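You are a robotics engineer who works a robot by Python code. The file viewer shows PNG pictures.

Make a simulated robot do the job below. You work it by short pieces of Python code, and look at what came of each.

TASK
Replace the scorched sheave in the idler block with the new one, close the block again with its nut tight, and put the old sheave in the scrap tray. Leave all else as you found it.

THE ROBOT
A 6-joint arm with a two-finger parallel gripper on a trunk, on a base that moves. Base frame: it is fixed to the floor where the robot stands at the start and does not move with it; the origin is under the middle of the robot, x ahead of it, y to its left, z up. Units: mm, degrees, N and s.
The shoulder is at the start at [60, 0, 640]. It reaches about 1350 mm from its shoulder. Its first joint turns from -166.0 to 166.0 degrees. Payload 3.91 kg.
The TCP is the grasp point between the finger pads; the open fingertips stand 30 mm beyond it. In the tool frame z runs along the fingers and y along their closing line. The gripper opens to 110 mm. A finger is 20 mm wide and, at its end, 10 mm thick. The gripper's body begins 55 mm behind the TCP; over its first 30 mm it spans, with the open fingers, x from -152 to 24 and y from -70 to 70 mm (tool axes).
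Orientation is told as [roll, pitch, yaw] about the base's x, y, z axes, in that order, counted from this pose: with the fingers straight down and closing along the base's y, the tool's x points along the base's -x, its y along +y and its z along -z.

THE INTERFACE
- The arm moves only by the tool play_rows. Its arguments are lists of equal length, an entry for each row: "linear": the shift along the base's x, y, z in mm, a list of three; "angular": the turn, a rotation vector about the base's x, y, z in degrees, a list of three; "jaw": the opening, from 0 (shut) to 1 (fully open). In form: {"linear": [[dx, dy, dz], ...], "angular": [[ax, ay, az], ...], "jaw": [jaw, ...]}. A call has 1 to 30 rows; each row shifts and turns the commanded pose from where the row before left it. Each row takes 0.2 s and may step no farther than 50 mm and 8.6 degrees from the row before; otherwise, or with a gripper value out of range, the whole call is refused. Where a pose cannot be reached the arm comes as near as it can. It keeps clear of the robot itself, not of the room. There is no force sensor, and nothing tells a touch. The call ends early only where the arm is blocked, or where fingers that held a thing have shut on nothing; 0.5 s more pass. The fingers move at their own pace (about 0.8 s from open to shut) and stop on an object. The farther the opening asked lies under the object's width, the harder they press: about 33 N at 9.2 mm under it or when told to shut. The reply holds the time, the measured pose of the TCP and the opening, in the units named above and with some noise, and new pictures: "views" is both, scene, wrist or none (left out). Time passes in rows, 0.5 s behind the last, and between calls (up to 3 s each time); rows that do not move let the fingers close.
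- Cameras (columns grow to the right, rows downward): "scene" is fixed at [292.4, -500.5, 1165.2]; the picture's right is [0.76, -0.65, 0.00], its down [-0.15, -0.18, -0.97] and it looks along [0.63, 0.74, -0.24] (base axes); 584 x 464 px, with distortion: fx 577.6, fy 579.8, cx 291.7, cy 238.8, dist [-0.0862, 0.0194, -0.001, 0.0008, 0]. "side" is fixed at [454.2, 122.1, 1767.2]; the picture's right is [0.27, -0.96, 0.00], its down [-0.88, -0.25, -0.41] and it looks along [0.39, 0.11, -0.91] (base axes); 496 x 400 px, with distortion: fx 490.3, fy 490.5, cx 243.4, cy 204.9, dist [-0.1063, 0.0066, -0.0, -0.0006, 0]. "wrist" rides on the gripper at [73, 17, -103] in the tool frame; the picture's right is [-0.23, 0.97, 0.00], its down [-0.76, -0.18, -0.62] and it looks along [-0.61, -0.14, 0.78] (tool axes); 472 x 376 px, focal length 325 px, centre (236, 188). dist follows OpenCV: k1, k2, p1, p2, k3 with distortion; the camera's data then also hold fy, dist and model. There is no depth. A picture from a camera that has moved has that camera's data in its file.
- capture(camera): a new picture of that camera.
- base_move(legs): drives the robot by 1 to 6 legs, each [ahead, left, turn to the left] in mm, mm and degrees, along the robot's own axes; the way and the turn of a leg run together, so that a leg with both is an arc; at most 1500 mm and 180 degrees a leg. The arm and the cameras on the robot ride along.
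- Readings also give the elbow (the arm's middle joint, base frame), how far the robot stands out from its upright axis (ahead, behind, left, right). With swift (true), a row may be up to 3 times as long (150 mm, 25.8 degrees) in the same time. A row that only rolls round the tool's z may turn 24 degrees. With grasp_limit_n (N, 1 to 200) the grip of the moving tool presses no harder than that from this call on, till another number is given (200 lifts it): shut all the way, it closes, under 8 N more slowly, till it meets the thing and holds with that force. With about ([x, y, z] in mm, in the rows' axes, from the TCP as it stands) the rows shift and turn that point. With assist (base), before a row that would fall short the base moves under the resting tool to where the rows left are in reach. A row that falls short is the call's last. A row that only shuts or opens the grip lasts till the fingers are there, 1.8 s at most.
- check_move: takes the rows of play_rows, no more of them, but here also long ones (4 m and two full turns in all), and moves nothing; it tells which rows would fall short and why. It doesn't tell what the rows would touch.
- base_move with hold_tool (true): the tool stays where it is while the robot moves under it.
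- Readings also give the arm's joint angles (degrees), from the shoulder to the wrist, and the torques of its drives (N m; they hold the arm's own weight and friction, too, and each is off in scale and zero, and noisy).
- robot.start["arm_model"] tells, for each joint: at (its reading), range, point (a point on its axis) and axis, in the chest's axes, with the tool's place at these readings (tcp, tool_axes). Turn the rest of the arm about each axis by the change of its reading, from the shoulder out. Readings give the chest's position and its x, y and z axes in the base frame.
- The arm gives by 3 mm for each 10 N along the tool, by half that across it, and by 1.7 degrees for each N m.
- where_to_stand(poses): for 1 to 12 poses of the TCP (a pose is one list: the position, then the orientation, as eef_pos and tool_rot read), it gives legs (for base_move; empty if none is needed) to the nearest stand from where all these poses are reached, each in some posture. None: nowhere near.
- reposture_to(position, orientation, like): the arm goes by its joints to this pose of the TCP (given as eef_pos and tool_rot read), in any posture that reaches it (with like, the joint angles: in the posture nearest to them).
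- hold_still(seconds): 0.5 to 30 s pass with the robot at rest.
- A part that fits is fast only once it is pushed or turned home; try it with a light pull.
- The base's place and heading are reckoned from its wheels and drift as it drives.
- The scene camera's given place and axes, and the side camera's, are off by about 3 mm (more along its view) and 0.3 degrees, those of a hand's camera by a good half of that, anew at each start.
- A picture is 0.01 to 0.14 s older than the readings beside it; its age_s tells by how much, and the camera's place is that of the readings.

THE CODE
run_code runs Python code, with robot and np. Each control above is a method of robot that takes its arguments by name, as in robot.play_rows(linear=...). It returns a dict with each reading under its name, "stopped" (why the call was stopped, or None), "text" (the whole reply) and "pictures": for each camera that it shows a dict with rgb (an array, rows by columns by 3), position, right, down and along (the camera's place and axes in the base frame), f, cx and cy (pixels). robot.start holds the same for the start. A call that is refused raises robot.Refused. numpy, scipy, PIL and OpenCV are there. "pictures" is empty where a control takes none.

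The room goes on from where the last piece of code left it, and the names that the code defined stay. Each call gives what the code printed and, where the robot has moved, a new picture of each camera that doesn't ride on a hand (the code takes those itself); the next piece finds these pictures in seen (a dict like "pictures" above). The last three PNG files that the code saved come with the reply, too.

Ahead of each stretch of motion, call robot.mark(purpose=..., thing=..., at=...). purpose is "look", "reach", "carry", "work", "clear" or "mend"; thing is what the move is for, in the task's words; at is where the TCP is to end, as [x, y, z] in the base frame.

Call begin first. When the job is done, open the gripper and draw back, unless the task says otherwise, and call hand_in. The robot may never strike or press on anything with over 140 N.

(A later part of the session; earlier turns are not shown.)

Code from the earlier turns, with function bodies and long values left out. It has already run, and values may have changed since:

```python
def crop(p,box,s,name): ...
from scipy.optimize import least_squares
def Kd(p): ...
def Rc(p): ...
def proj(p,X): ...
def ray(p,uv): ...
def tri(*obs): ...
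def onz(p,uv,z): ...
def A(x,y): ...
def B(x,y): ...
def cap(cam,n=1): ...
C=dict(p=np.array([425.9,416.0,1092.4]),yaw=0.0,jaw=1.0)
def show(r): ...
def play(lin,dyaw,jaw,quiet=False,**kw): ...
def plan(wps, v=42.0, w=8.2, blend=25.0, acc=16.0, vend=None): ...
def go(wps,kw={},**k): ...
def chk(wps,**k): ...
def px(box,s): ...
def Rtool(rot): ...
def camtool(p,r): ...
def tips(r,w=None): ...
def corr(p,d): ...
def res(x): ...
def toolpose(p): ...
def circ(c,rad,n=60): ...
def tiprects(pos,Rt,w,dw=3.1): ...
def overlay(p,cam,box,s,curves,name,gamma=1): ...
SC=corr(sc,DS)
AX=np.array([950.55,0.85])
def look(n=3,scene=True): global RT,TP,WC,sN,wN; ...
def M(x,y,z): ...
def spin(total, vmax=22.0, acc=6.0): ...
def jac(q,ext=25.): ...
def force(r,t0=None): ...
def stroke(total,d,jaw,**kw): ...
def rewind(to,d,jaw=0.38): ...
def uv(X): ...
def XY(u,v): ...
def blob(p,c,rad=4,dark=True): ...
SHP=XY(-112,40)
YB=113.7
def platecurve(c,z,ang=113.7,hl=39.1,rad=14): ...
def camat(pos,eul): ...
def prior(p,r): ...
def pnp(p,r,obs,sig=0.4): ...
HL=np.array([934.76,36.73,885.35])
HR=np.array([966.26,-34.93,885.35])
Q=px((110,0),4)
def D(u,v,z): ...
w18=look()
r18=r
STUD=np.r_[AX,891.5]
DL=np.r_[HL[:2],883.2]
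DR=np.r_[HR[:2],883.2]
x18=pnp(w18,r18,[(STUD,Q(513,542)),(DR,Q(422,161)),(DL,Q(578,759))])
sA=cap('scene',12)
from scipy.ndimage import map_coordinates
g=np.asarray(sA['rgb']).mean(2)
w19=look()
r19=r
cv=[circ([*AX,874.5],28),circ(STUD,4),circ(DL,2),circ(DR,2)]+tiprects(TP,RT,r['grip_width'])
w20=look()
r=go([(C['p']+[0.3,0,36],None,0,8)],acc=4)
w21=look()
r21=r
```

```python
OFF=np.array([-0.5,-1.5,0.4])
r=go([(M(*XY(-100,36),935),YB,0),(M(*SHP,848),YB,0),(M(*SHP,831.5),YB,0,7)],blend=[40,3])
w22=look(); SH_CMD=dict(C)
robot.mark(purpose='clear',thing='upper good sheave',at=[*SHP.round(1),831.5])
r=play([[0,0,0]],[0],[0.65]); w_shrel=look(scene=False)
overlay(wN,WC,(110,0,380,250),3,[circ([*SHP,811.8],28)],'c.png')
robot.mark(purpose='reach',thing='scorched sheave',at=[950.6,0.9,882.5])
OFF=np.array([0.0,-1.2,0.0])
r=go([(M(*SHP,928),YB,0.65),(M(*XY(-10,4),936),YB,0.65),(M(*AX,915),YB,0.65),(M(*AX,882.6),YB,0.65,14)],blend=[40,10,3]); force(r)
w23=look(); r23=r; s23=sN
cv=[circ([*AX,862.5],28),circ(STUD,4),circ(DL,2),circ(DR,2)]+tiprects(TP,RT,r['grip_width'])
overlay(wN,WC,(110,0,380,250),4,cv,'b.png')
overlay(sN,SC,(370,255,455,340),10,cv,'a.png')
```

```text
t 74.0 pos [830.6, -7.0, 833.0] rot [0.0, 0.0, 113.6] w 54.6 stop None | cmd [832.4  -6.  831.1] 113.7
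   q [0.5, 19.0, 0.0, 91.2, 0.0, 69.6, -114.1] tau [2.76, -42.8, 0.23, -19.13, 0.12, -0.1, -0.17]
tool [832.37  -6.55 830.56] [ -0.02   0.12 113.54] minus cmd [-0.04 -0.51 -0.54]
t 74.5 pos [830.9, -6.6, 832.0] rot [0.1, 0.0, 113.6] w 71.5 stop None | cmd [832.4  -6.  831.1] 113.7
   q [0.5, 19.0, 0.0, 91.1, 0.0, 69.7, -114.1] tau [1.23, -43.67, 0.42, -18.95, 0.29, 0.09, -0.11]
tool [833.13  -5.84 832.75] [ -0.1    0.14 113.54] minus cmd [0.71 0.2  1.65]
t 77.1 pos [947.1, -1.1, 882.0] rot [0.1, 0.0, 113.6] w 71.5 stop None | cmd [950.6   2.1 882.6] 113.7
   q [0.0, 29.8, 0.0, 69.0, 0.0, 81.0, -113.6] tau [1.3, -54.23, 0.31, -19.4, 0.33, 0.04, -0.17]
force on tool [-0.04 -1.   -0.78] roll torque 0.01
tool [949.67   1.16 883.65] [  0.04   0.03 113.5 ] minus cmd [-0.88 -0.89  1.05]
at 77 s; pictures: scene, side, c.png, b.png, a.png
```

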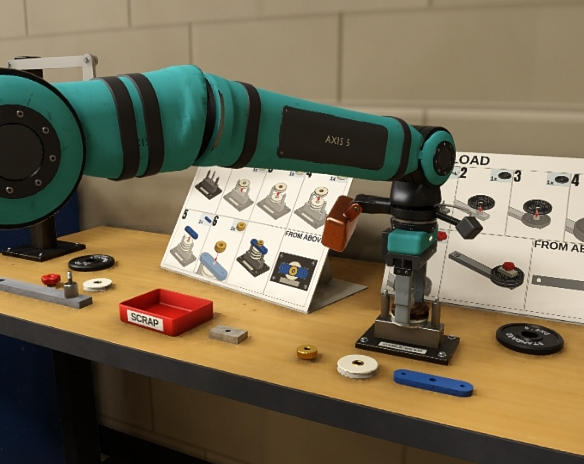

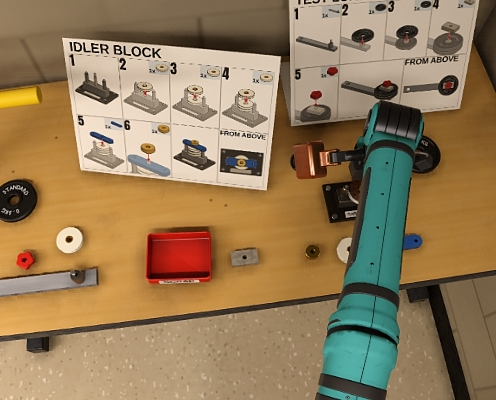

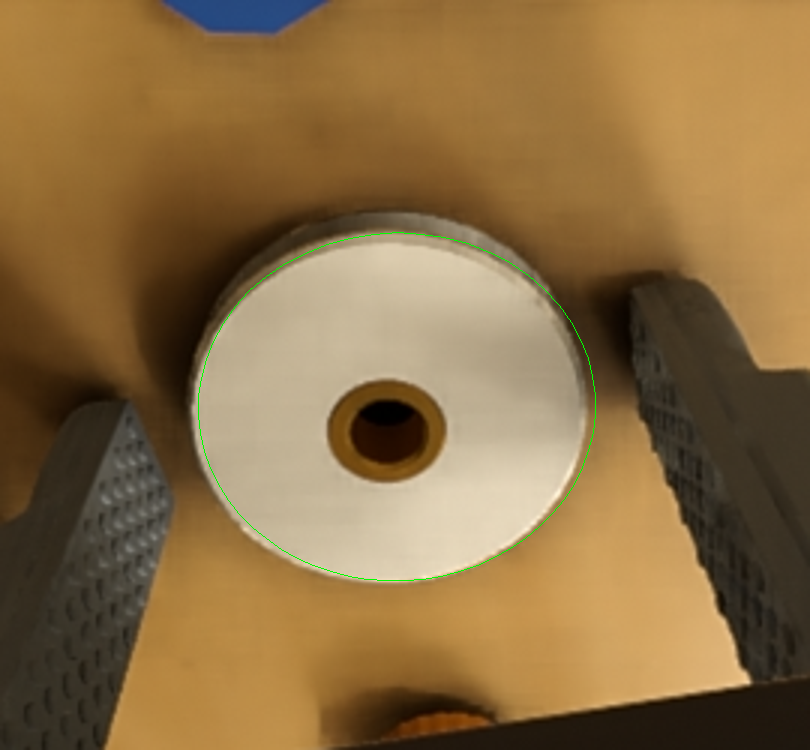

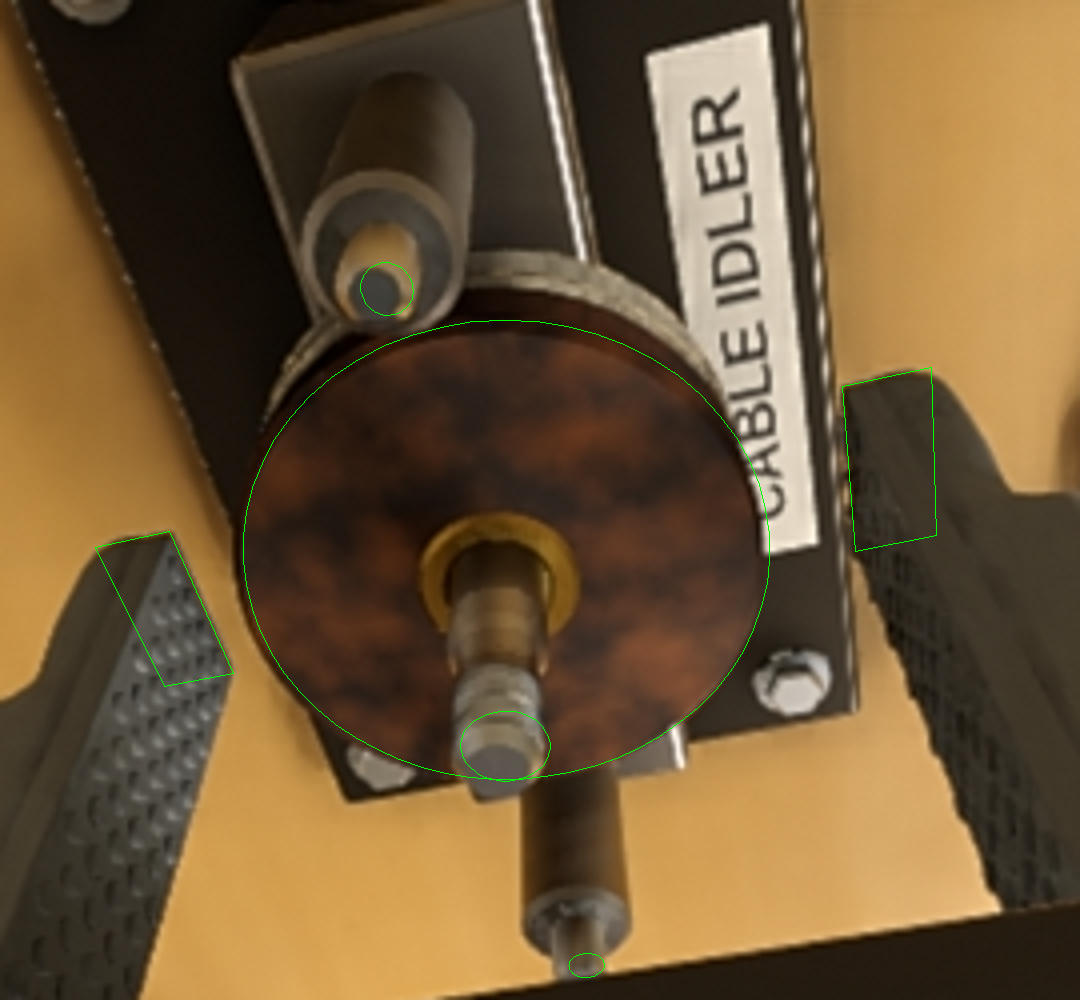

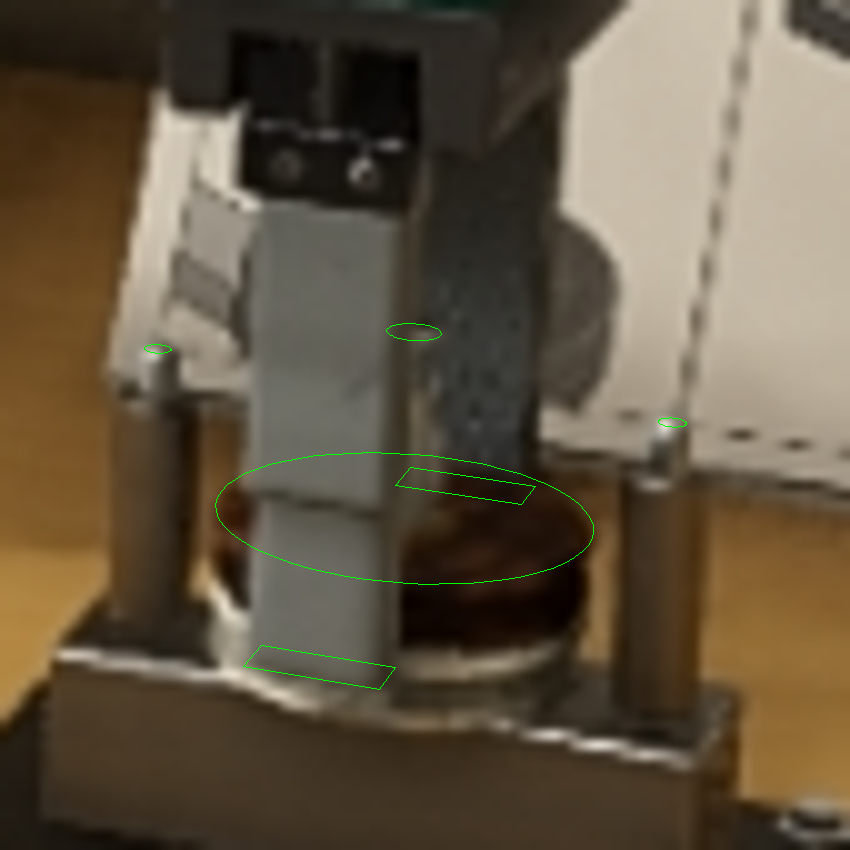

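```python
x23=pnp(w23,r23,[(STUD,Q(497,771)),(DR,Q(375,292)),(DL,Q(579,971))])
r=play([D(1.6,0,0),[0,0,0]],[0,0],[0.58,0.0]); force(r)
w24=look(); r24=r; s24=sN; SC_CMD0=dict(C)
robot.mark(purpose='carry',thing='scorched sheave, to the scrap tray',at=[715,324,835])
r=go([(C['p']+[-1.2,-0.2,47],None,0,9)],acc=4); force(r)
w25=look(); s25=sN; r25=r
overlay(wN,WC,(110,0,380,250),4,[],'b.png')
overlay(sN,SC,(370,255,455,340),10,[],'a.png')
```

```text
pnp [948.84   1.29 881.43   0.06  -0.07 113.59] uv [-1.39  1.1 ] res [-0.3  -6.8  -0.2   2.51  0.59  4.66  0.38  1.06 -2.   -0.06 -1.12  0.39]
t 78.2 pos [949.5, -0.2, 882.6] rot [0.2, 0.0, 113.7] w 54.4 stop None | cmd [952.    2.7 882.6] 113.7
   q [0.0, 30.0, 0.0, 68.6, 0.0, 81.3, -113.5] tau [1.72, -54.22, 0.61, -18.55, 0.09, 0.04, -0.1]
force on tool [ 0.18 -0.16  0.02] roll torque -0.06
tool [951.46   1.43 884.49] [  0.18   0.05 113.49] minus cmd [-0.56 -1.26  1.89]
t 80.2 pos [948.3, 2.1, 929.1] rot [0.2, 0.0, 113.7] w 54.4 stop None | cmd [950.8   2.5 929.6] 113.7
   q [-0.1, 29.8, 0.0, 64.1, 0.0, 86.0, -113.4] tau [1.21, -54.13, 0.41, -19.73, 0.14, 0.15, -0.2]
force on tool [ 0.29 -0.51 -1.07] roll torque 0.04
tool [951.02   3.7  929.84] [  0.18   0.   113.5 ] minus cmd [0.21 1.21 0.24]
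at 80 s; pictures: scene, side, b.png, a.png
```

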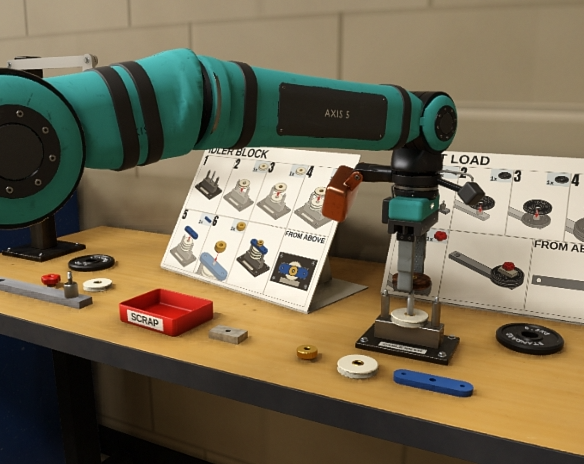

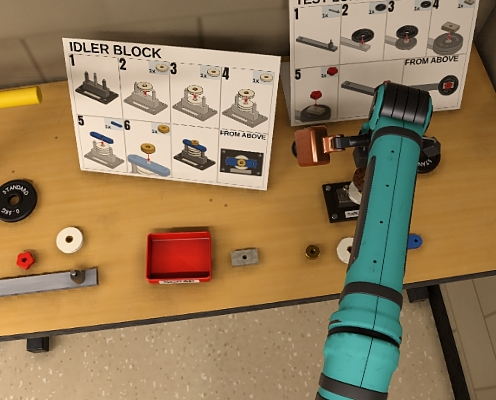

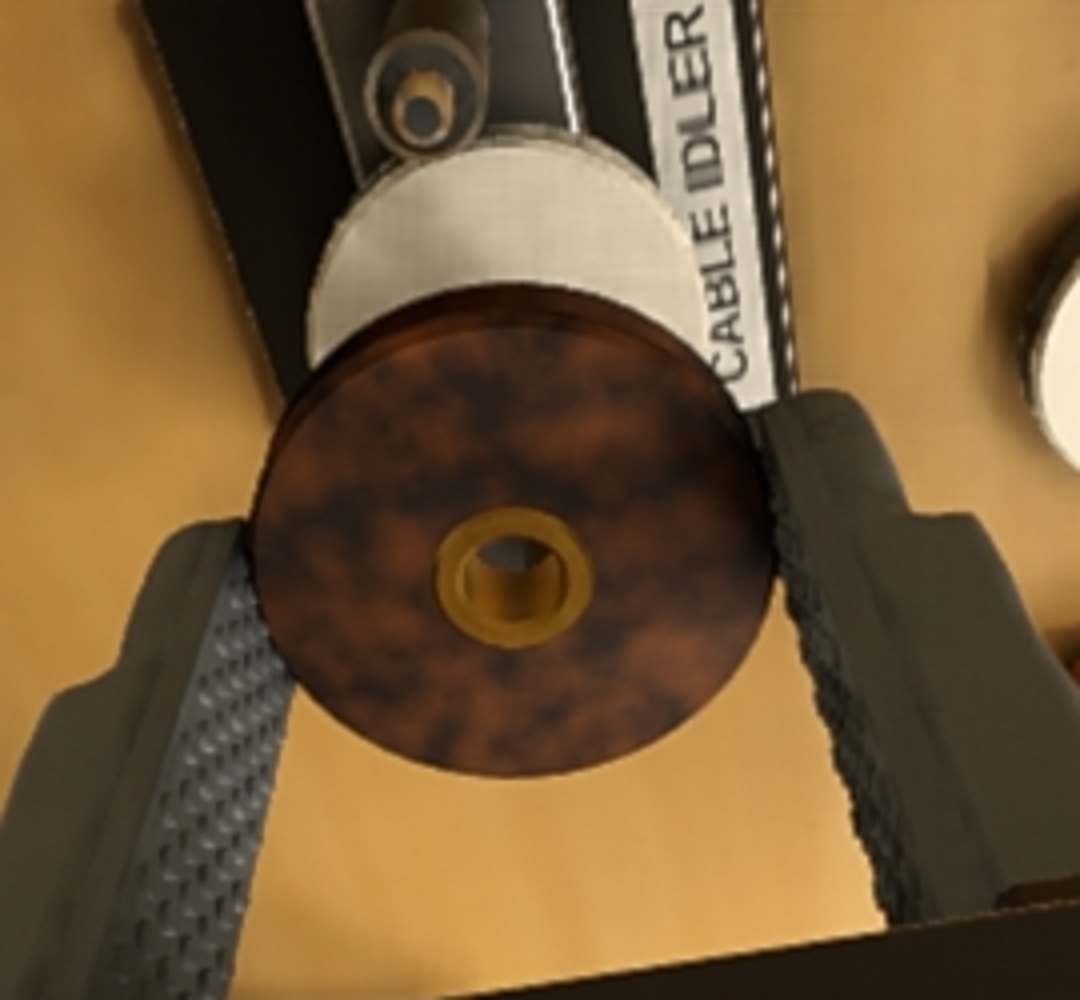

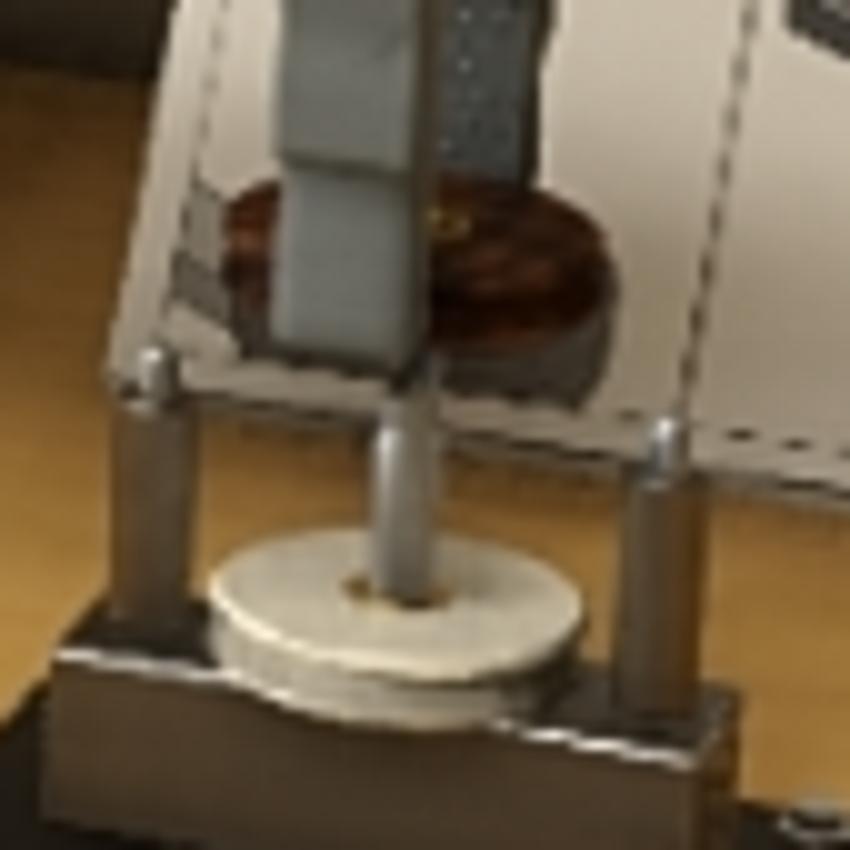

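```python
TR=np.array([715.5,324.5]); NEW=np.array([690.,563.])
OFF=np.array([-0.3,-1.0,0.3])
wp=[(C['p']+[0,0,14],YB,0),(M(738,294,915),40,0),(M(*TR,880),35,0)]
chk(wp+[(M(*TR,835),35,0),(M(*TR,890),35,0),(M(*NEW,890),70,0),(M(*NEW,832),70,0)])
r=go(wp,blend=[10,30])
w26=look(); r26=r
rim=[np.array([[651,369.1,834.3],[689.5,248.1,834.3],[779.9,279.6,834.3],[740.9,398.4,834.3],[651,369.1,834.3]])]
overlay(wN,WC,(0,0,472,300),2,rim,'b.png')
overlay(sN,SC,(100,230,240,350),7,rim,'a.png')
```

```text
22 rows
every row is in reach
t 84.1 pos [716.6, 323.1, 879.3] rot [0.2, -0.1, 34.9] w 54.4 stop None | cmd [715.8 325.5 879.7] 35.0
   q [-26.3, 14.2, 0.0, 92.8, 0.2, 72.7, -8.7] tau [1.54, -39.51, 0.61, -19.44, 0.1, -0.13, -0.17]
tool [717.16 325.35 879.55] [ 0.22 -0.09 34.89] minus cmd [ 1.36 -0.15 -0.15]
at 84 s; pictures: scene, side, b.png, a.png
```

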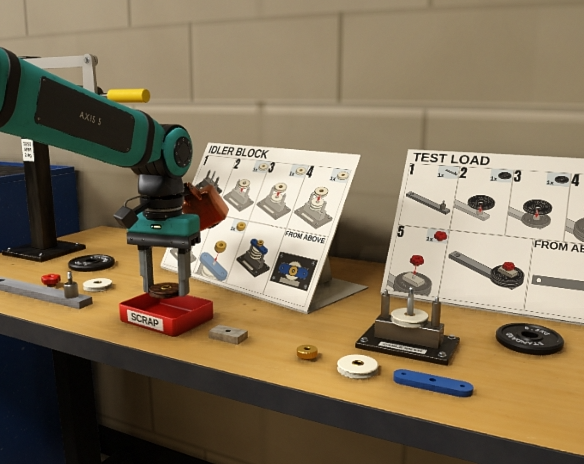

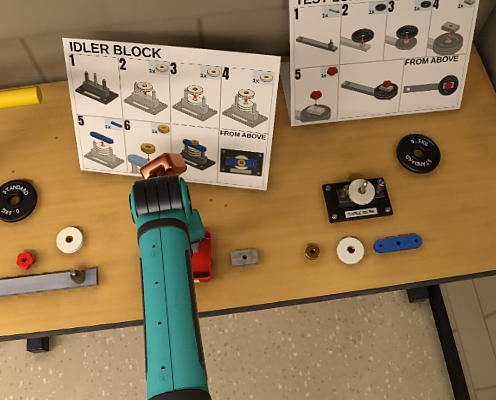

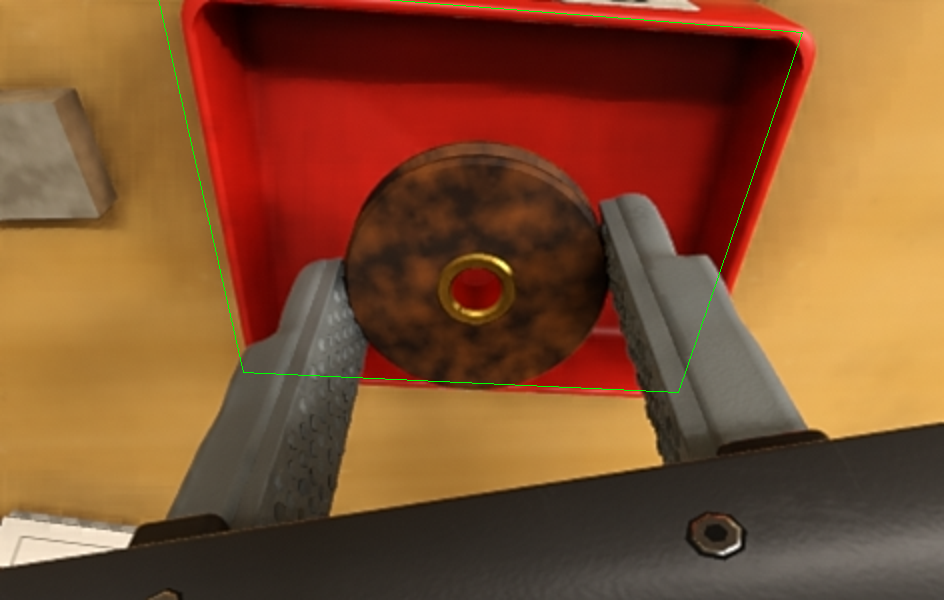

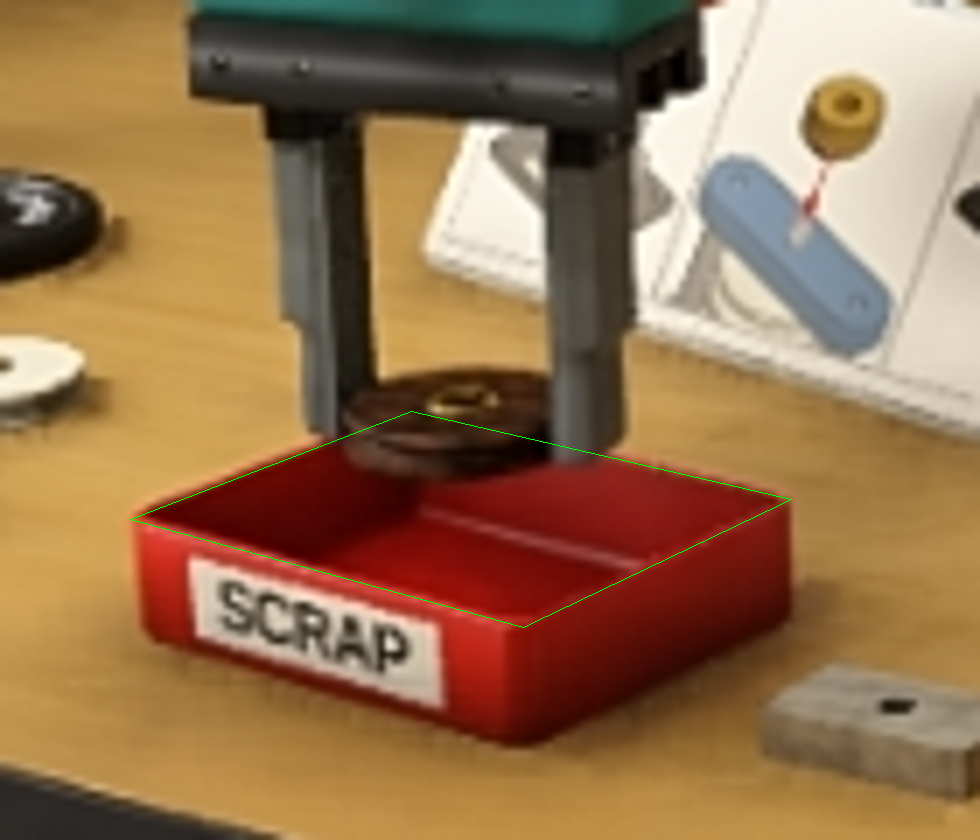

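```python
TR=np.array([714.5,326.5])
r=go([(M(*TR,845),35,0,20),(M(*TR,835.2),35,0,6)],blend=[2],acc=10); F=force(r,r26['joint torques'])
robot.mark(purpose='clear',thing='scorched sheave',at=[*TR,835])
r=play([[0,0,0]],[0],[0.61]); look(scene=False)
overlay(wN,WC,(0,0,472,300),2,[],'c.png')
robot.mark(purpose='reach',thing='new sheave',at=[*NEW,831.5])
r=go([(M(*TR,895),35,0.61),(M(*(NEW+[2,-20]),895),70,0.68),(M(*NEW,865),72,0.68)],blend=[18,15])
w27=look(); r27=r
cv=[circ([*NEW,811.8],28),circ([*NEW,811.8],8.5)]
overlay(wN,WC,(60,0,420,260),3,cv,'b.png')
overlay(sN,SC,(30,200,170,320),7,cv,'a.png')
```

```text
t 85.5 pos [714.9, 326.9, 836.3] rot [0.2, -0.1, 34.9] w 54.4 stop None | cmd [714.8 327.5 834.9] 35.0
   q [-26.5, 15.2, 0.0, 96.0, 0.2, 68.5, -8.5] tau [1.26, -40.25, 0.13, -19.28, -0.03, -0.27, -0.13]
force on tool [-0.43  0.11 -0.1 ] roll torque -0.04
t 86.1 pos [715.8, 327.5, 835.1] rot [0.2, 0.0, 34.9] w 67.5 stop None | cmd [714.8 327.5 834.9] 35.0
   q [-26.5, 15.2, 0.0, 96.0, 0.2, 68.5, -8.5] tau [1.6, -40.02, 0.18, -19.82, 0.0, -0.13, -0.13]
tool [716.82 326.5  836.44] [ 0.21 -0.   34.94] minus cmd [ 2.02 -1.    1.54]
t 88.7 pos [687.6, 562.1, 864.3] rot [0.2, 0.0, 71.9] w 73.2 stop None | cmd [690.3 564.  864.7] 72.0
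   q [-41.9, 25.2, 0.0, 78.2, 0.1, 76.3, -29.9] tau [0.66, -48.3, 0.37, -19.45, 0.02, -0.12, -0.1]
tool [687.91 564.73 863.96] [ 0.08 -0.06 71.85] minus cmd [-2.39  0.73 -0.74]
at 89 s; pictures: scene, side, c.png, b.png, a.png
```

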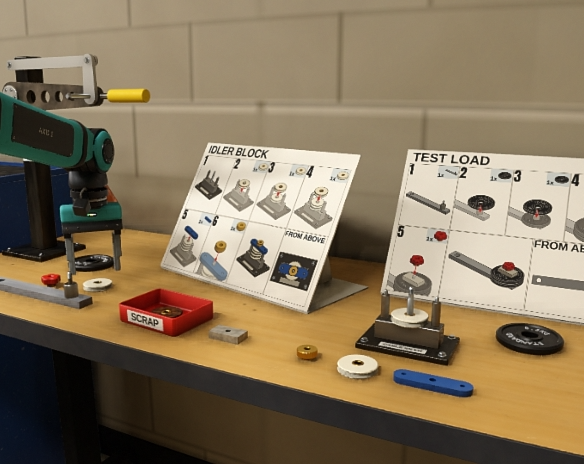

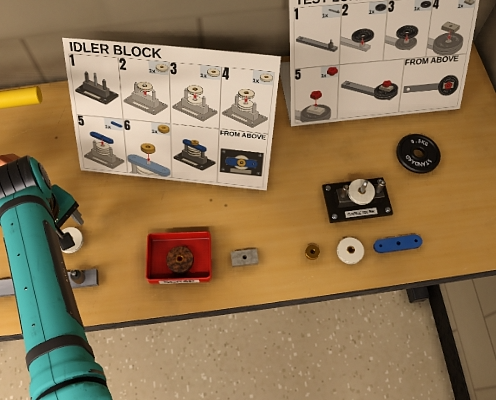

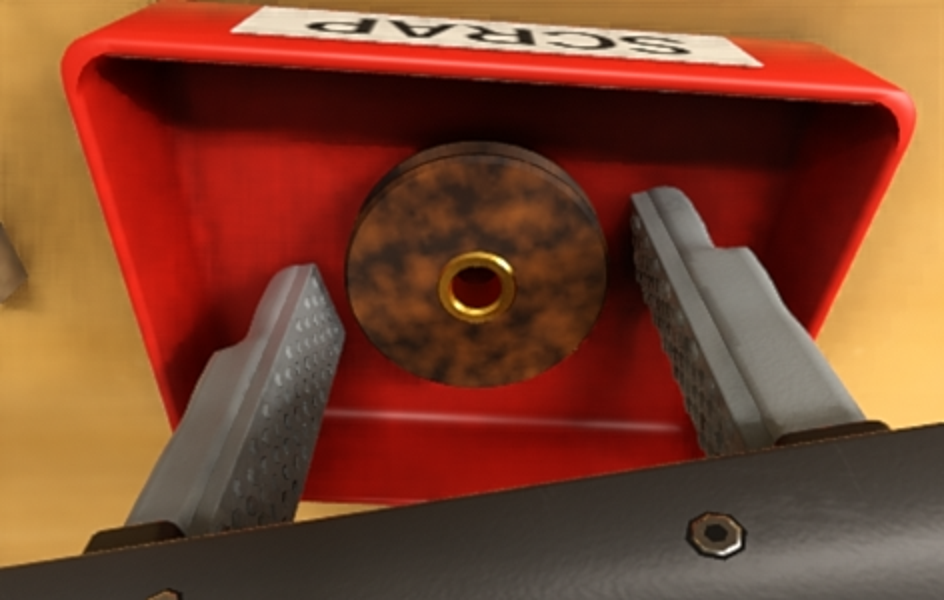

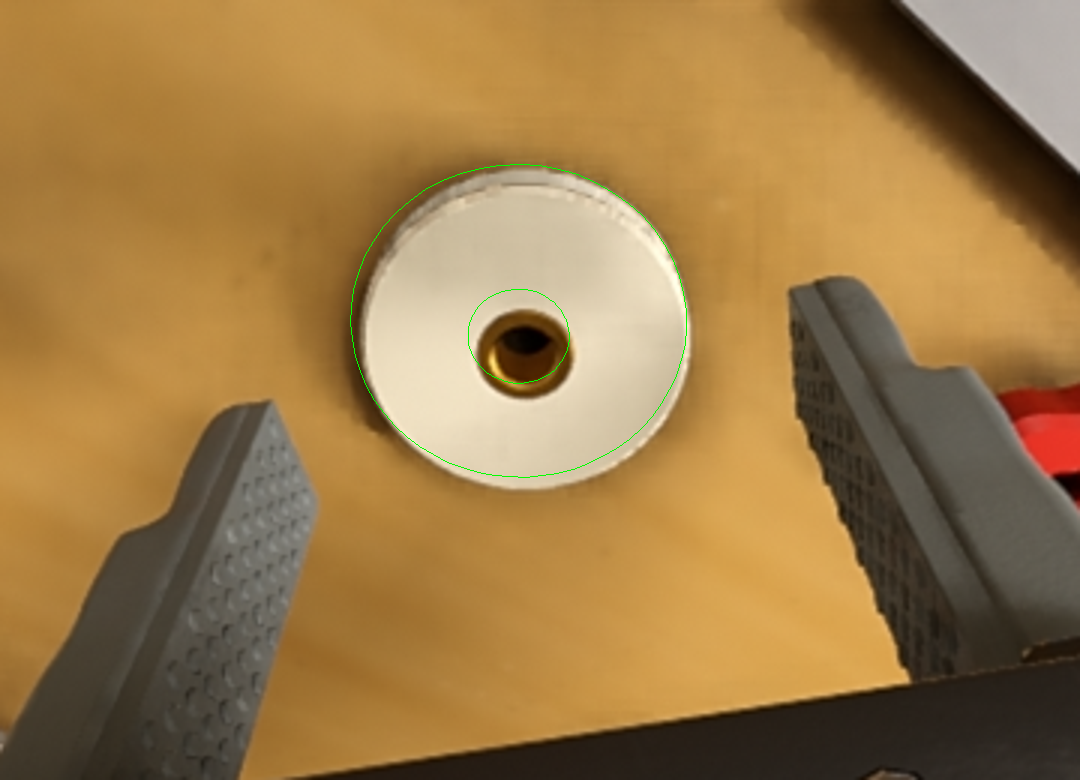

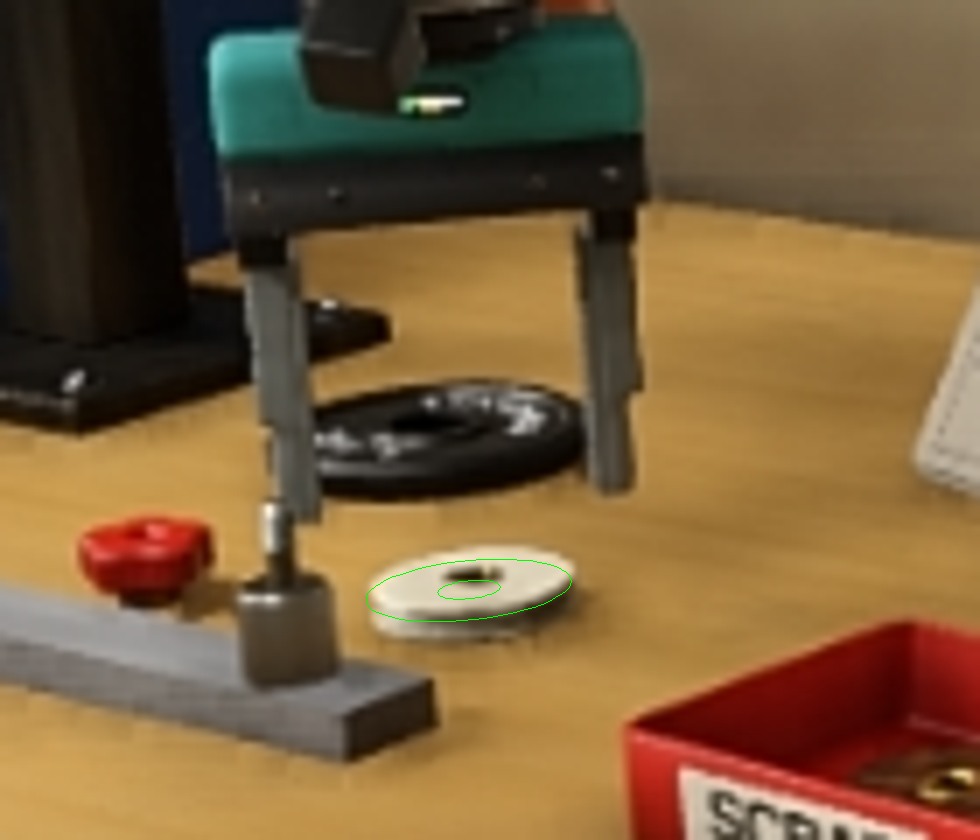

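```python
x0=prior(w27,r27); cm=camat(x0[:3],x0[3:])
Xn=onz(cm,px((60,0),3)(526,355.5),811.6); print(x0,Xn)
# same pixel test on the held reference
print('ref in tool', onz(camat([0,0,0],[0,0,0]),Q(514,583),-19.8))
d=np.r_[Xn[:2]-x0[:2],831.9-x0[2]]; print(d)
r=go([(C['p']+[d[0],d[1],-16],72,0.66,14),(C['p']+d,72,0.64,8)],blend=[4],acc=7); force(r,r27['joint torques'])
w28=look(); r28=r
overlay(wN,WC,(110,0,380,250),4,[],'b.png')
overlay(sN,SC,(60,240,140,310),10,[],'a.png')
```

```text
[687.75 563.41 864.13   0.14  -0.03  71.87] [690.55 565.26 811.6 ]
ref in tool [ -0.7    0.16 -19.8 ]
[  2.8    1.85 -32.23]
t 90.1 pos [690.5, 564.2, 833.4] rot [0.2, 0.3, 71.8] w 70.5 stop None | cmd [693.1 565.8 832.5] 72.0
   q [-41.8, 26.2, 0.0, 80.0, 0.0, 73.7, -30.0] tau [1.41, -49.99, -0.01, -18.77, 0.14, -0.24, -0.19]
force on tool [ 0.03  0.01 -0.23] roll torque 0.09
tool [692.89 564.15 833.12] [ 0.18  0.26 71.73] minus cmd [-0.2  -1.7   0.65]
at 90 s; pictures: scene, side, b.png, a.png
```

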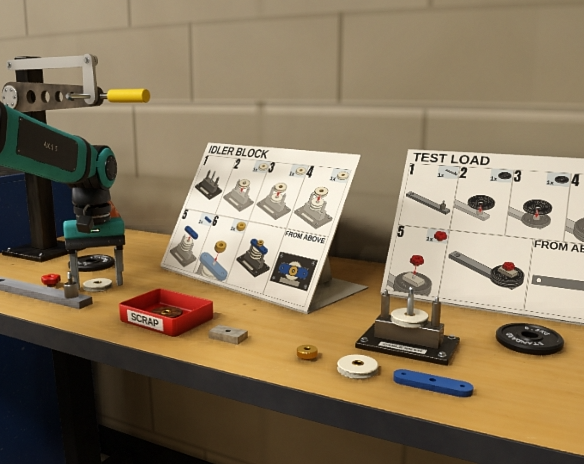

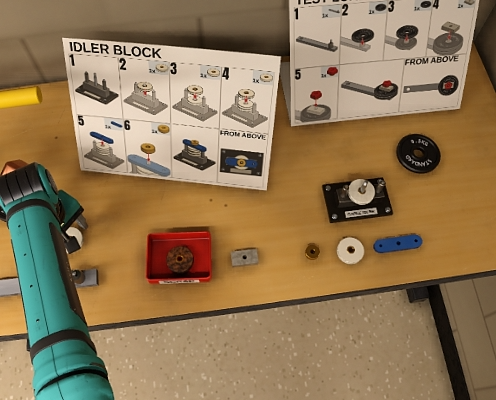

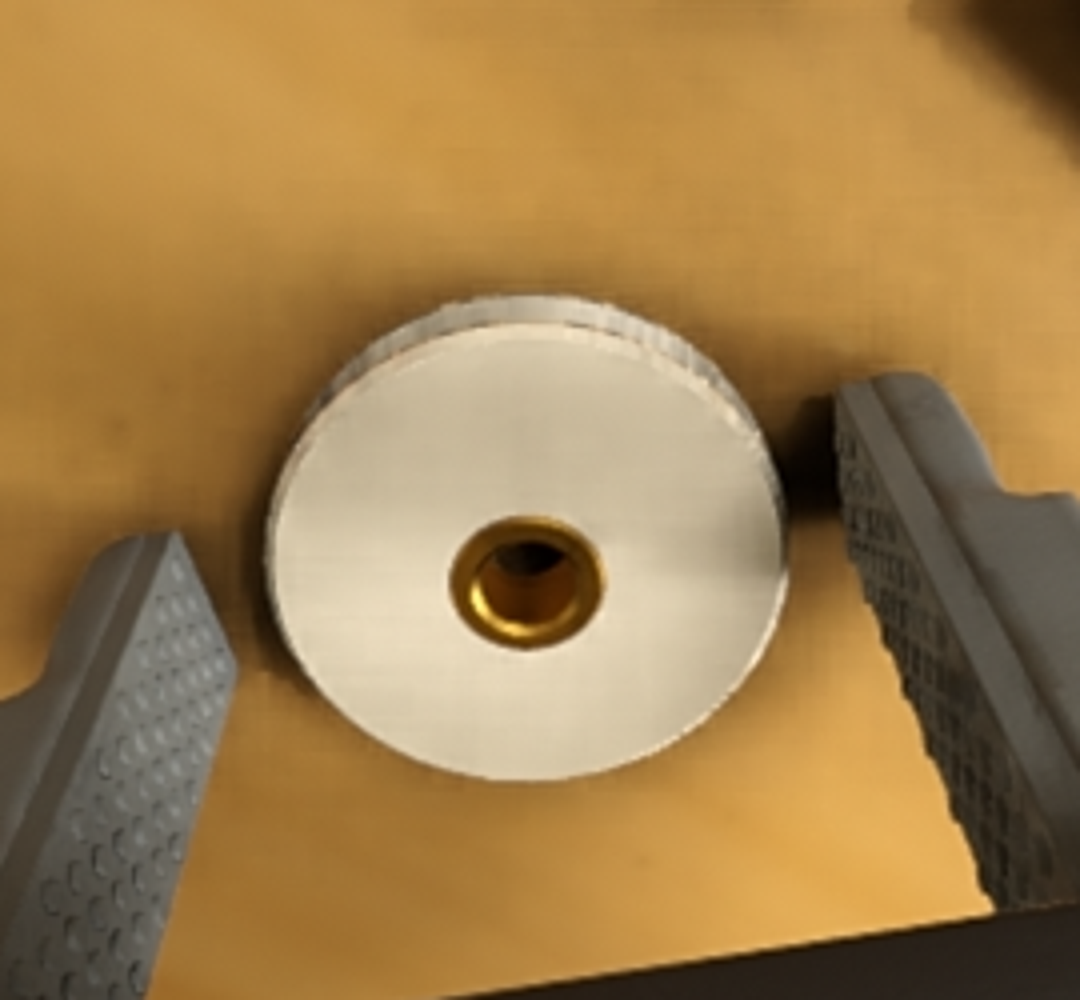

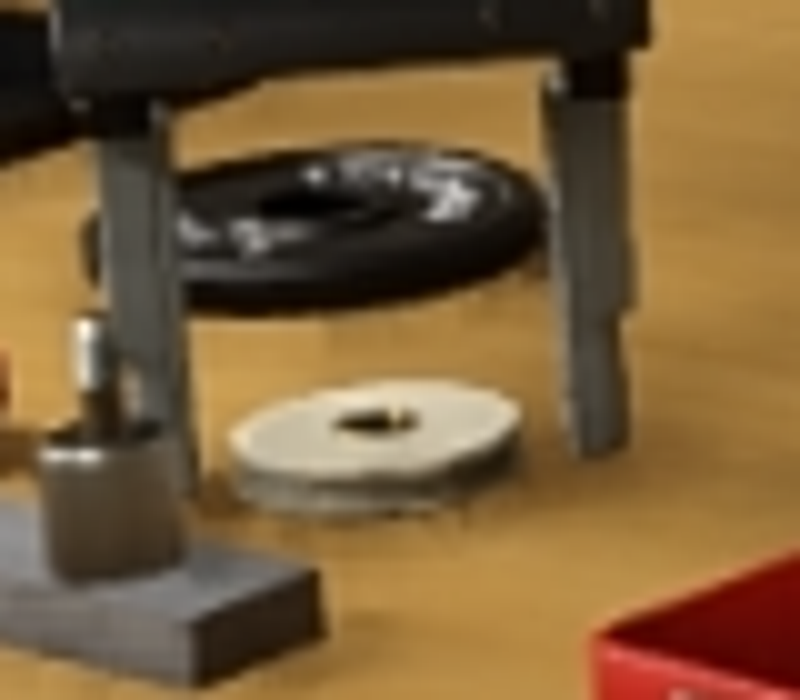

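```python
r=play([[-1.1,0.6,-1.2],[0,0,0]],[0,0],[0.58,0.0])
w29=look(scene=False); overlay(wN,WC,(110,0,380,250),3,[],'c.png')
if 53<r['grip_width']<56:
    robot.mark(purpose='carry',thing='new sheave, onto the axle',at=[950.6,0.9,883])
    OFF=np.array([-0.3,-0.5,0.3])
    r=go([(C['p']+[0,0,62],74,0),(M(*XY(-25,60),948),YB,0),(M(*AX,946),YB,0),(M(*AX,930),YB,0,10)],blend=[35,25,10]); force(r)
    w30=look(); r30=r; s30=sN
    overlay(wN,WC,(110,0,380,250),4,[],'b.png')
    overlay(sN,SC,(370,255,455,340),10,[],'a.png')
```

```text
t 91.1 pos [689.7, 563.9, 833.2] rot [0.3, 0.2, 71.9] w 54.3 stop None | cmd [692.  566.4 831.3] 72.0
   q [-41.9, 26.2, 0.0, 80.0, 0.1, 73.8, -30.0] tau [1.95, -48.5, 0.43, -18.59, -0.02, -0.24, -0.09]
tool [692.12 564.55 832.05] [ 0.21  0.3  71.82] minus cmd [ 0.13 -1.9   0.78]
t 96.4 pos [948.3, 1.0, 929.0] rot [-0.1, -0.2, 113.3] w 54.3 stop None | cmd [950.8   1.4 929.7] 113.7
   q [0.0, 29.7, 0.0, 64.4, 0.2, 85.7, -113.4] tau [1.01, -53.77, 0.79, -19.19, 0.18, -0.04, -0.15]
force on tool [-0.38 -0.71 -0.31] roll torque -0.01
tool [950.03   1.9  928.19] [  0.01  -0.15 113.39] minus cmd [-0.82  0.55 -1.51]
at 96 s; pictures: scene, side, c.png, b.png, a.png
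```

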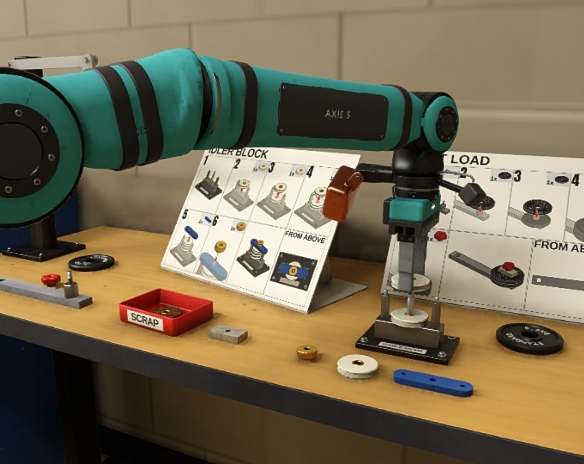

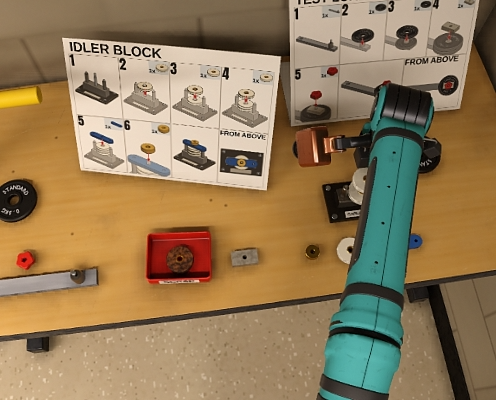

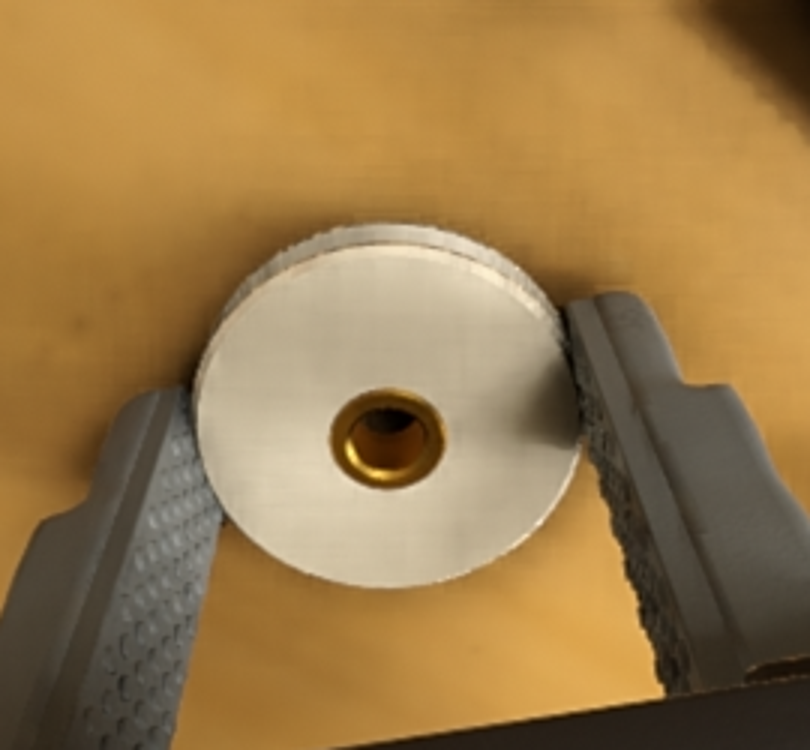

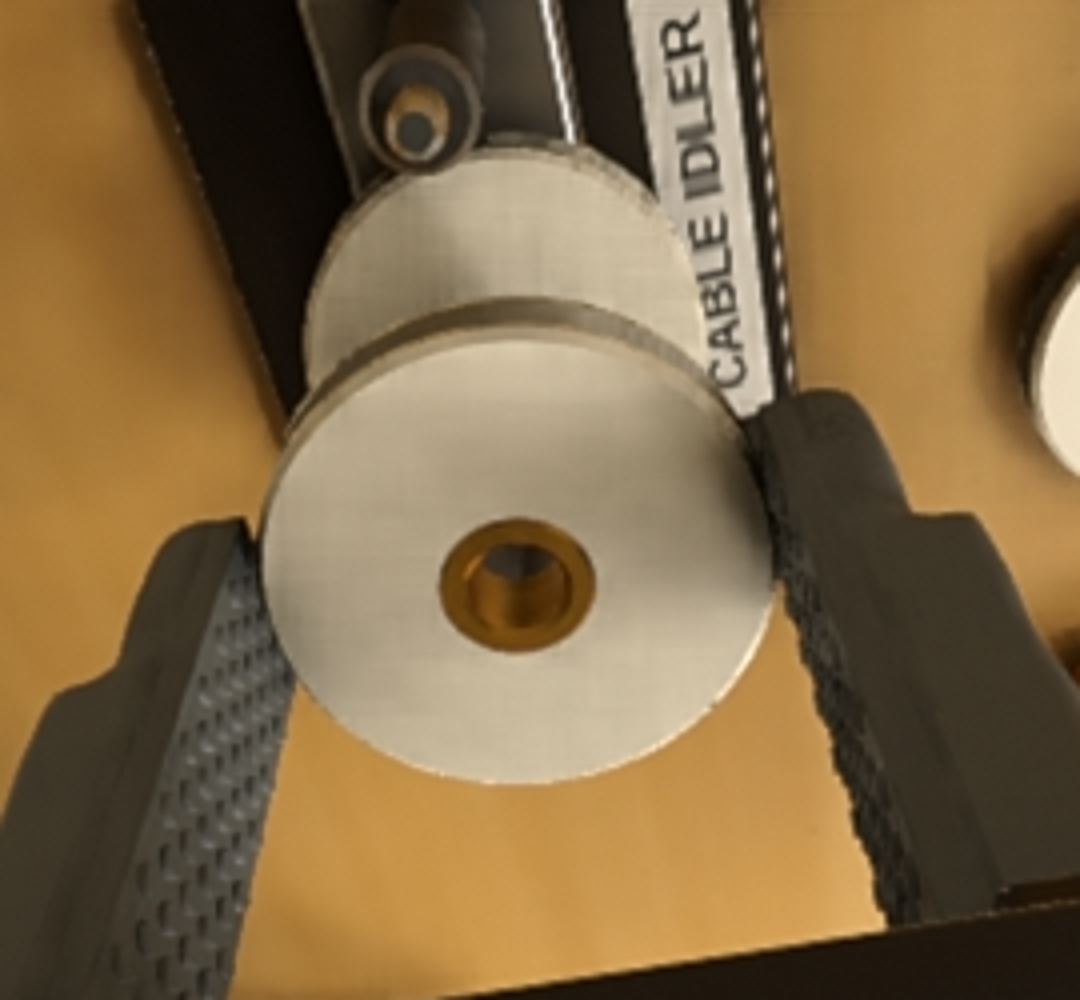

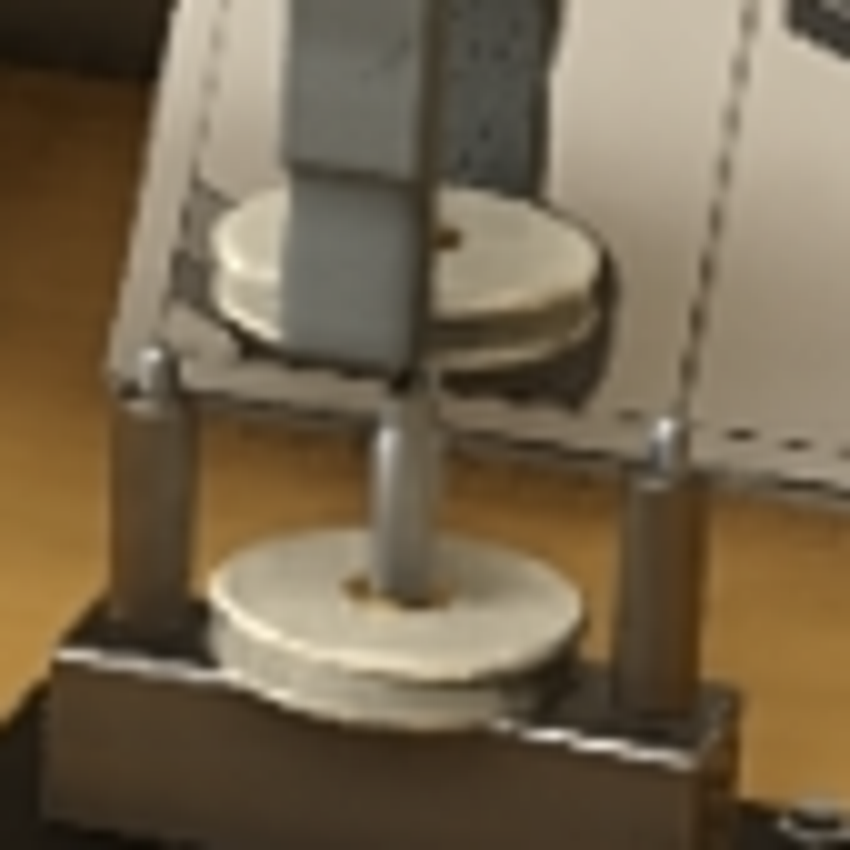

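```python
from scipy.ndimage import gaussian_filter
def edgefit(img,cam,model,p0,sign=0,rng=3.,iters=4,minq=0.0,prior=None):
    # model(p)-> (points, points nudged outward); fits p to image edges
    p=np.array(p0,float)
    for it in range(iters):
        X,Xo=model(p); a=proj(cam(p) if callable(cam) else cam,X); n=proj(cam(p) if callable(cam) else cam,Xo)-a; n/=np.linalg.norm(n,axis=1)[:,None]
        t=np.arange(-rng-.5,rng+.51,0.1); S=a[:,None,:]+t[None,:,None]*n[:,None,:]
        I=map_coordinates(img,[S[...,1],S[...,0]],order=3,mode='nearest'); G=I[:,10:]-I[:,:-10]; tt=t[5:-5]
        G=np.abs(G) if sign==0 else G*sign
        k=G.argmax(1); q=G.max(1); ok=q>max(minq,0.3*np.median(q)); tgt=a+tt[k][:,None]*n
        def f(x):
            e=(((proj(cam(x) if callable(cam) else cam,model(x)[0])-tgt)*n).sum(1))[ok]
            return e if prior is None else np.r_[e,prior(x)]
        s=least_squares(f,p,loss='soft_l1',f_scale=0.3); p=s.x; rng=max(1.5,rng*0.7)
    return p,float(np.sqrt(np.mean(s.fun**2)))
def arc(c,rad,a0=0,a1=360,n=72):
    t=np.radians(np.linspace(a0,a1,n)); e=np.stack([np.cos(t),np.sin(t),0*t],1); return np.array(c)+rad*e,np.array(c)+(rad+.1)*e
H0=camat([0,0,0],[0,0,0])   # hand frame: +x away from camera (= +v at YB), +y = -u
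def sheave_in_hand(w,p0=(0,0,-20),rb=8.3):
    im=np.asarray(w['rgb']); bl=im[...,2]
    def m(p):
        a=arc(p,rb); b=arc(p+[0,0,-.3],28,-65,65,60); return np.r_[a[0],b[0]],np.r_[a[1],b[1]]
    return edgefit(bl,H0,m,p0,rng=5,iters=6)
for n,w in [('w21',w21),('w22',w22),('rel',w_shrel),('w28',w28),('w29',w29),('w30',w30)]:
    pb,e=edgefit(np.asarray(w['rgb'])[...,2],H0,lambda p:arc([p[0],p[1],-20],p[2]),[0,0,8.3],sign=1,rng=4)
    print(n,'ring at z-20',pb,round(e,2),'joint',sheave_in_hand(w))
def dowel(w,r,guess):
    x=pnp(w,r,[(DR,guess)]); return x
x21=dowel(w21,r21,Q(428,128)); x25=dowel(w25,r25,Q(420,117)); x30=dowel(w30,r30,Q(413,132))
overlay(w20,WC,(110,0,380,250),4,[],'b.png')
```

```text
w21 ring at z-20 [-0.4   0.05  8.46] 0.14 joint (array([ -0.86,   0.19, -19.35]), 0.28207051357159374)
w22 ring at z-20 [-0.38  0.06  8.46] 0.13 joint (array([ -0.81,   0.17, -19.45]), 0.27017455299171267)
rel ring at z-20 [-1.21  0.43  8.41] 0.11 joint (array([ -1.23,   0.45, -20.14]), 0.27431355392352863)
w28 ring at z-20 [-0.01  1.41  8.25] 0.35 joint (array([  1.03,   1.27, -21.82]), 0.3426886302203419)
w29 ring at z-20 [0.11 0.29 8.27] 0.42 joint (array([  0.92,   0.13, -21.43]), 0.35370323669249143)
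w30 ring at z-20 [0.14 0.33 8.34] 0.13 joint (array([  0.72,   0.18, -21.08]), 0.26590647918719457)
pnp [950.28   1.66 931.12  -0.05   0.03 113.56] uv [0.08 0.85] res [ 0.09  0.09 -0.76  0.59  0.08  0.03 -0.04 -0.03]
pnp [949.5    3.   929.48   0.19   0.   113.6 ] uv [-0.1   2.39] res [ 0.02  0.01 -0.13  0.08  0.01  0.   -0.01 -0.01]
pnp [949.06   1.56 928.6   -0.04  -0.18 113.35] uv [-1.08  1.25] res [ 0.01  0.01 -0.09  0.09  0.01  0.   -0.01 -0.  ]
at 96 s; pictures: b.png
```

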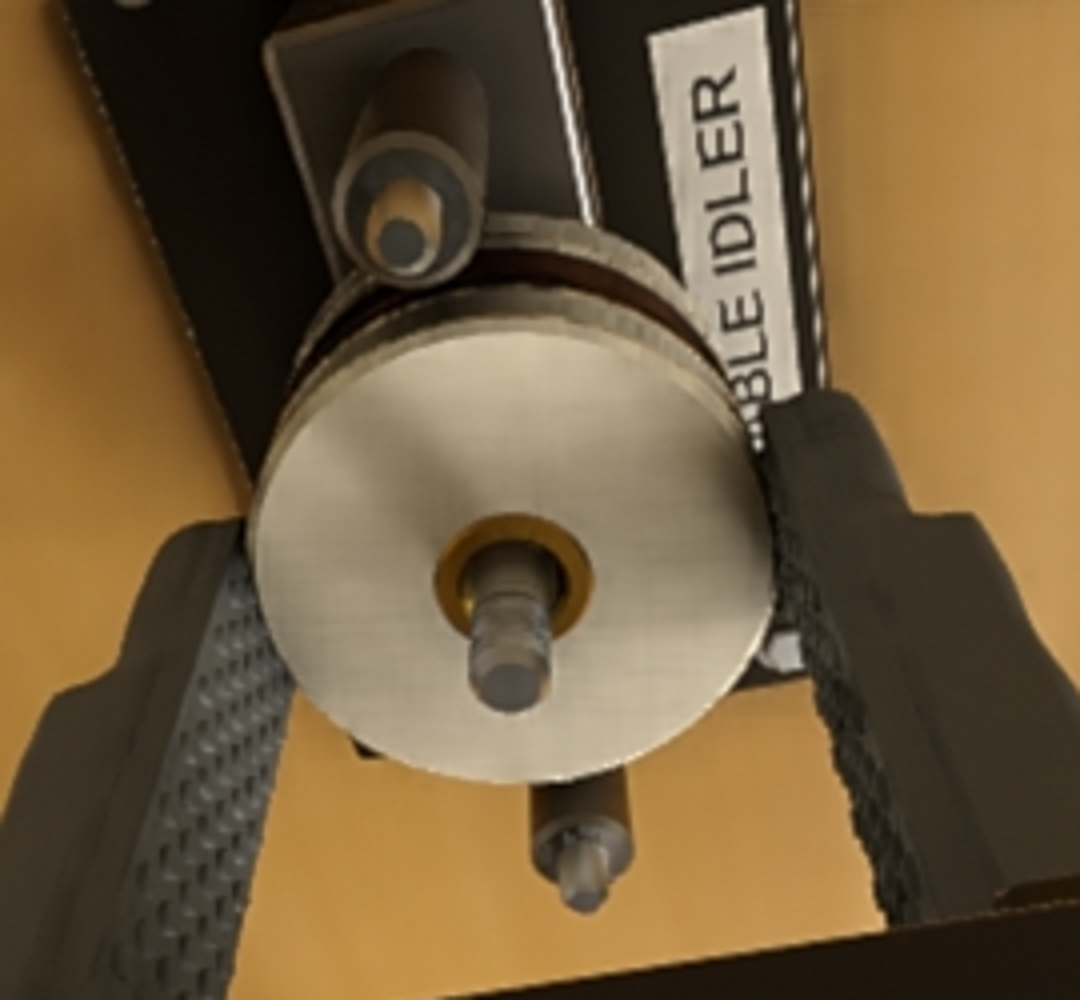

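```python
r=play([D(1.0,-2.2,0),D(0,0,-0.5),[0,0,-1.5],[0,0,-2],[0,0,-3],[0,0,-3]],[0.1,0,0,0,0,0],[0]*6); force(r,r30['joint torques'])
w31=look(); r31=r
overlay(wN,WC,(110,0,380,250),4,[],'b.png')
overlay(sN,SC,(370,255,455,340),10,[],'a.png')
print(sheave_in_hand(wN))
```

```text
t 98.0 pos [952.4, -2.2, 920.5] rot [-0.1, -0.2, 113.3] w 54.3 stop None | cmd [952.6  -0.3 919.7] 113.8
   q [0.2, 30.0, 0.0, 64.7, 0.2, 85.0, -113.6] tau [1.5, -54.54, 0.17, -19.13, 0.19, 0.0, -0.16]
force on tool [ 0.3   0.18 -0.37] roll torque 0.01
tool [951.78  -0.67 921.55] [ -0.06  -0.26 113.38] minus cmd [-0.87 -0.41  1.85]
(array([  0.75,   0.18, -21.14]), 0.252156568845114)
at 98 s; pictures: scene, side, b.png, a.png
```

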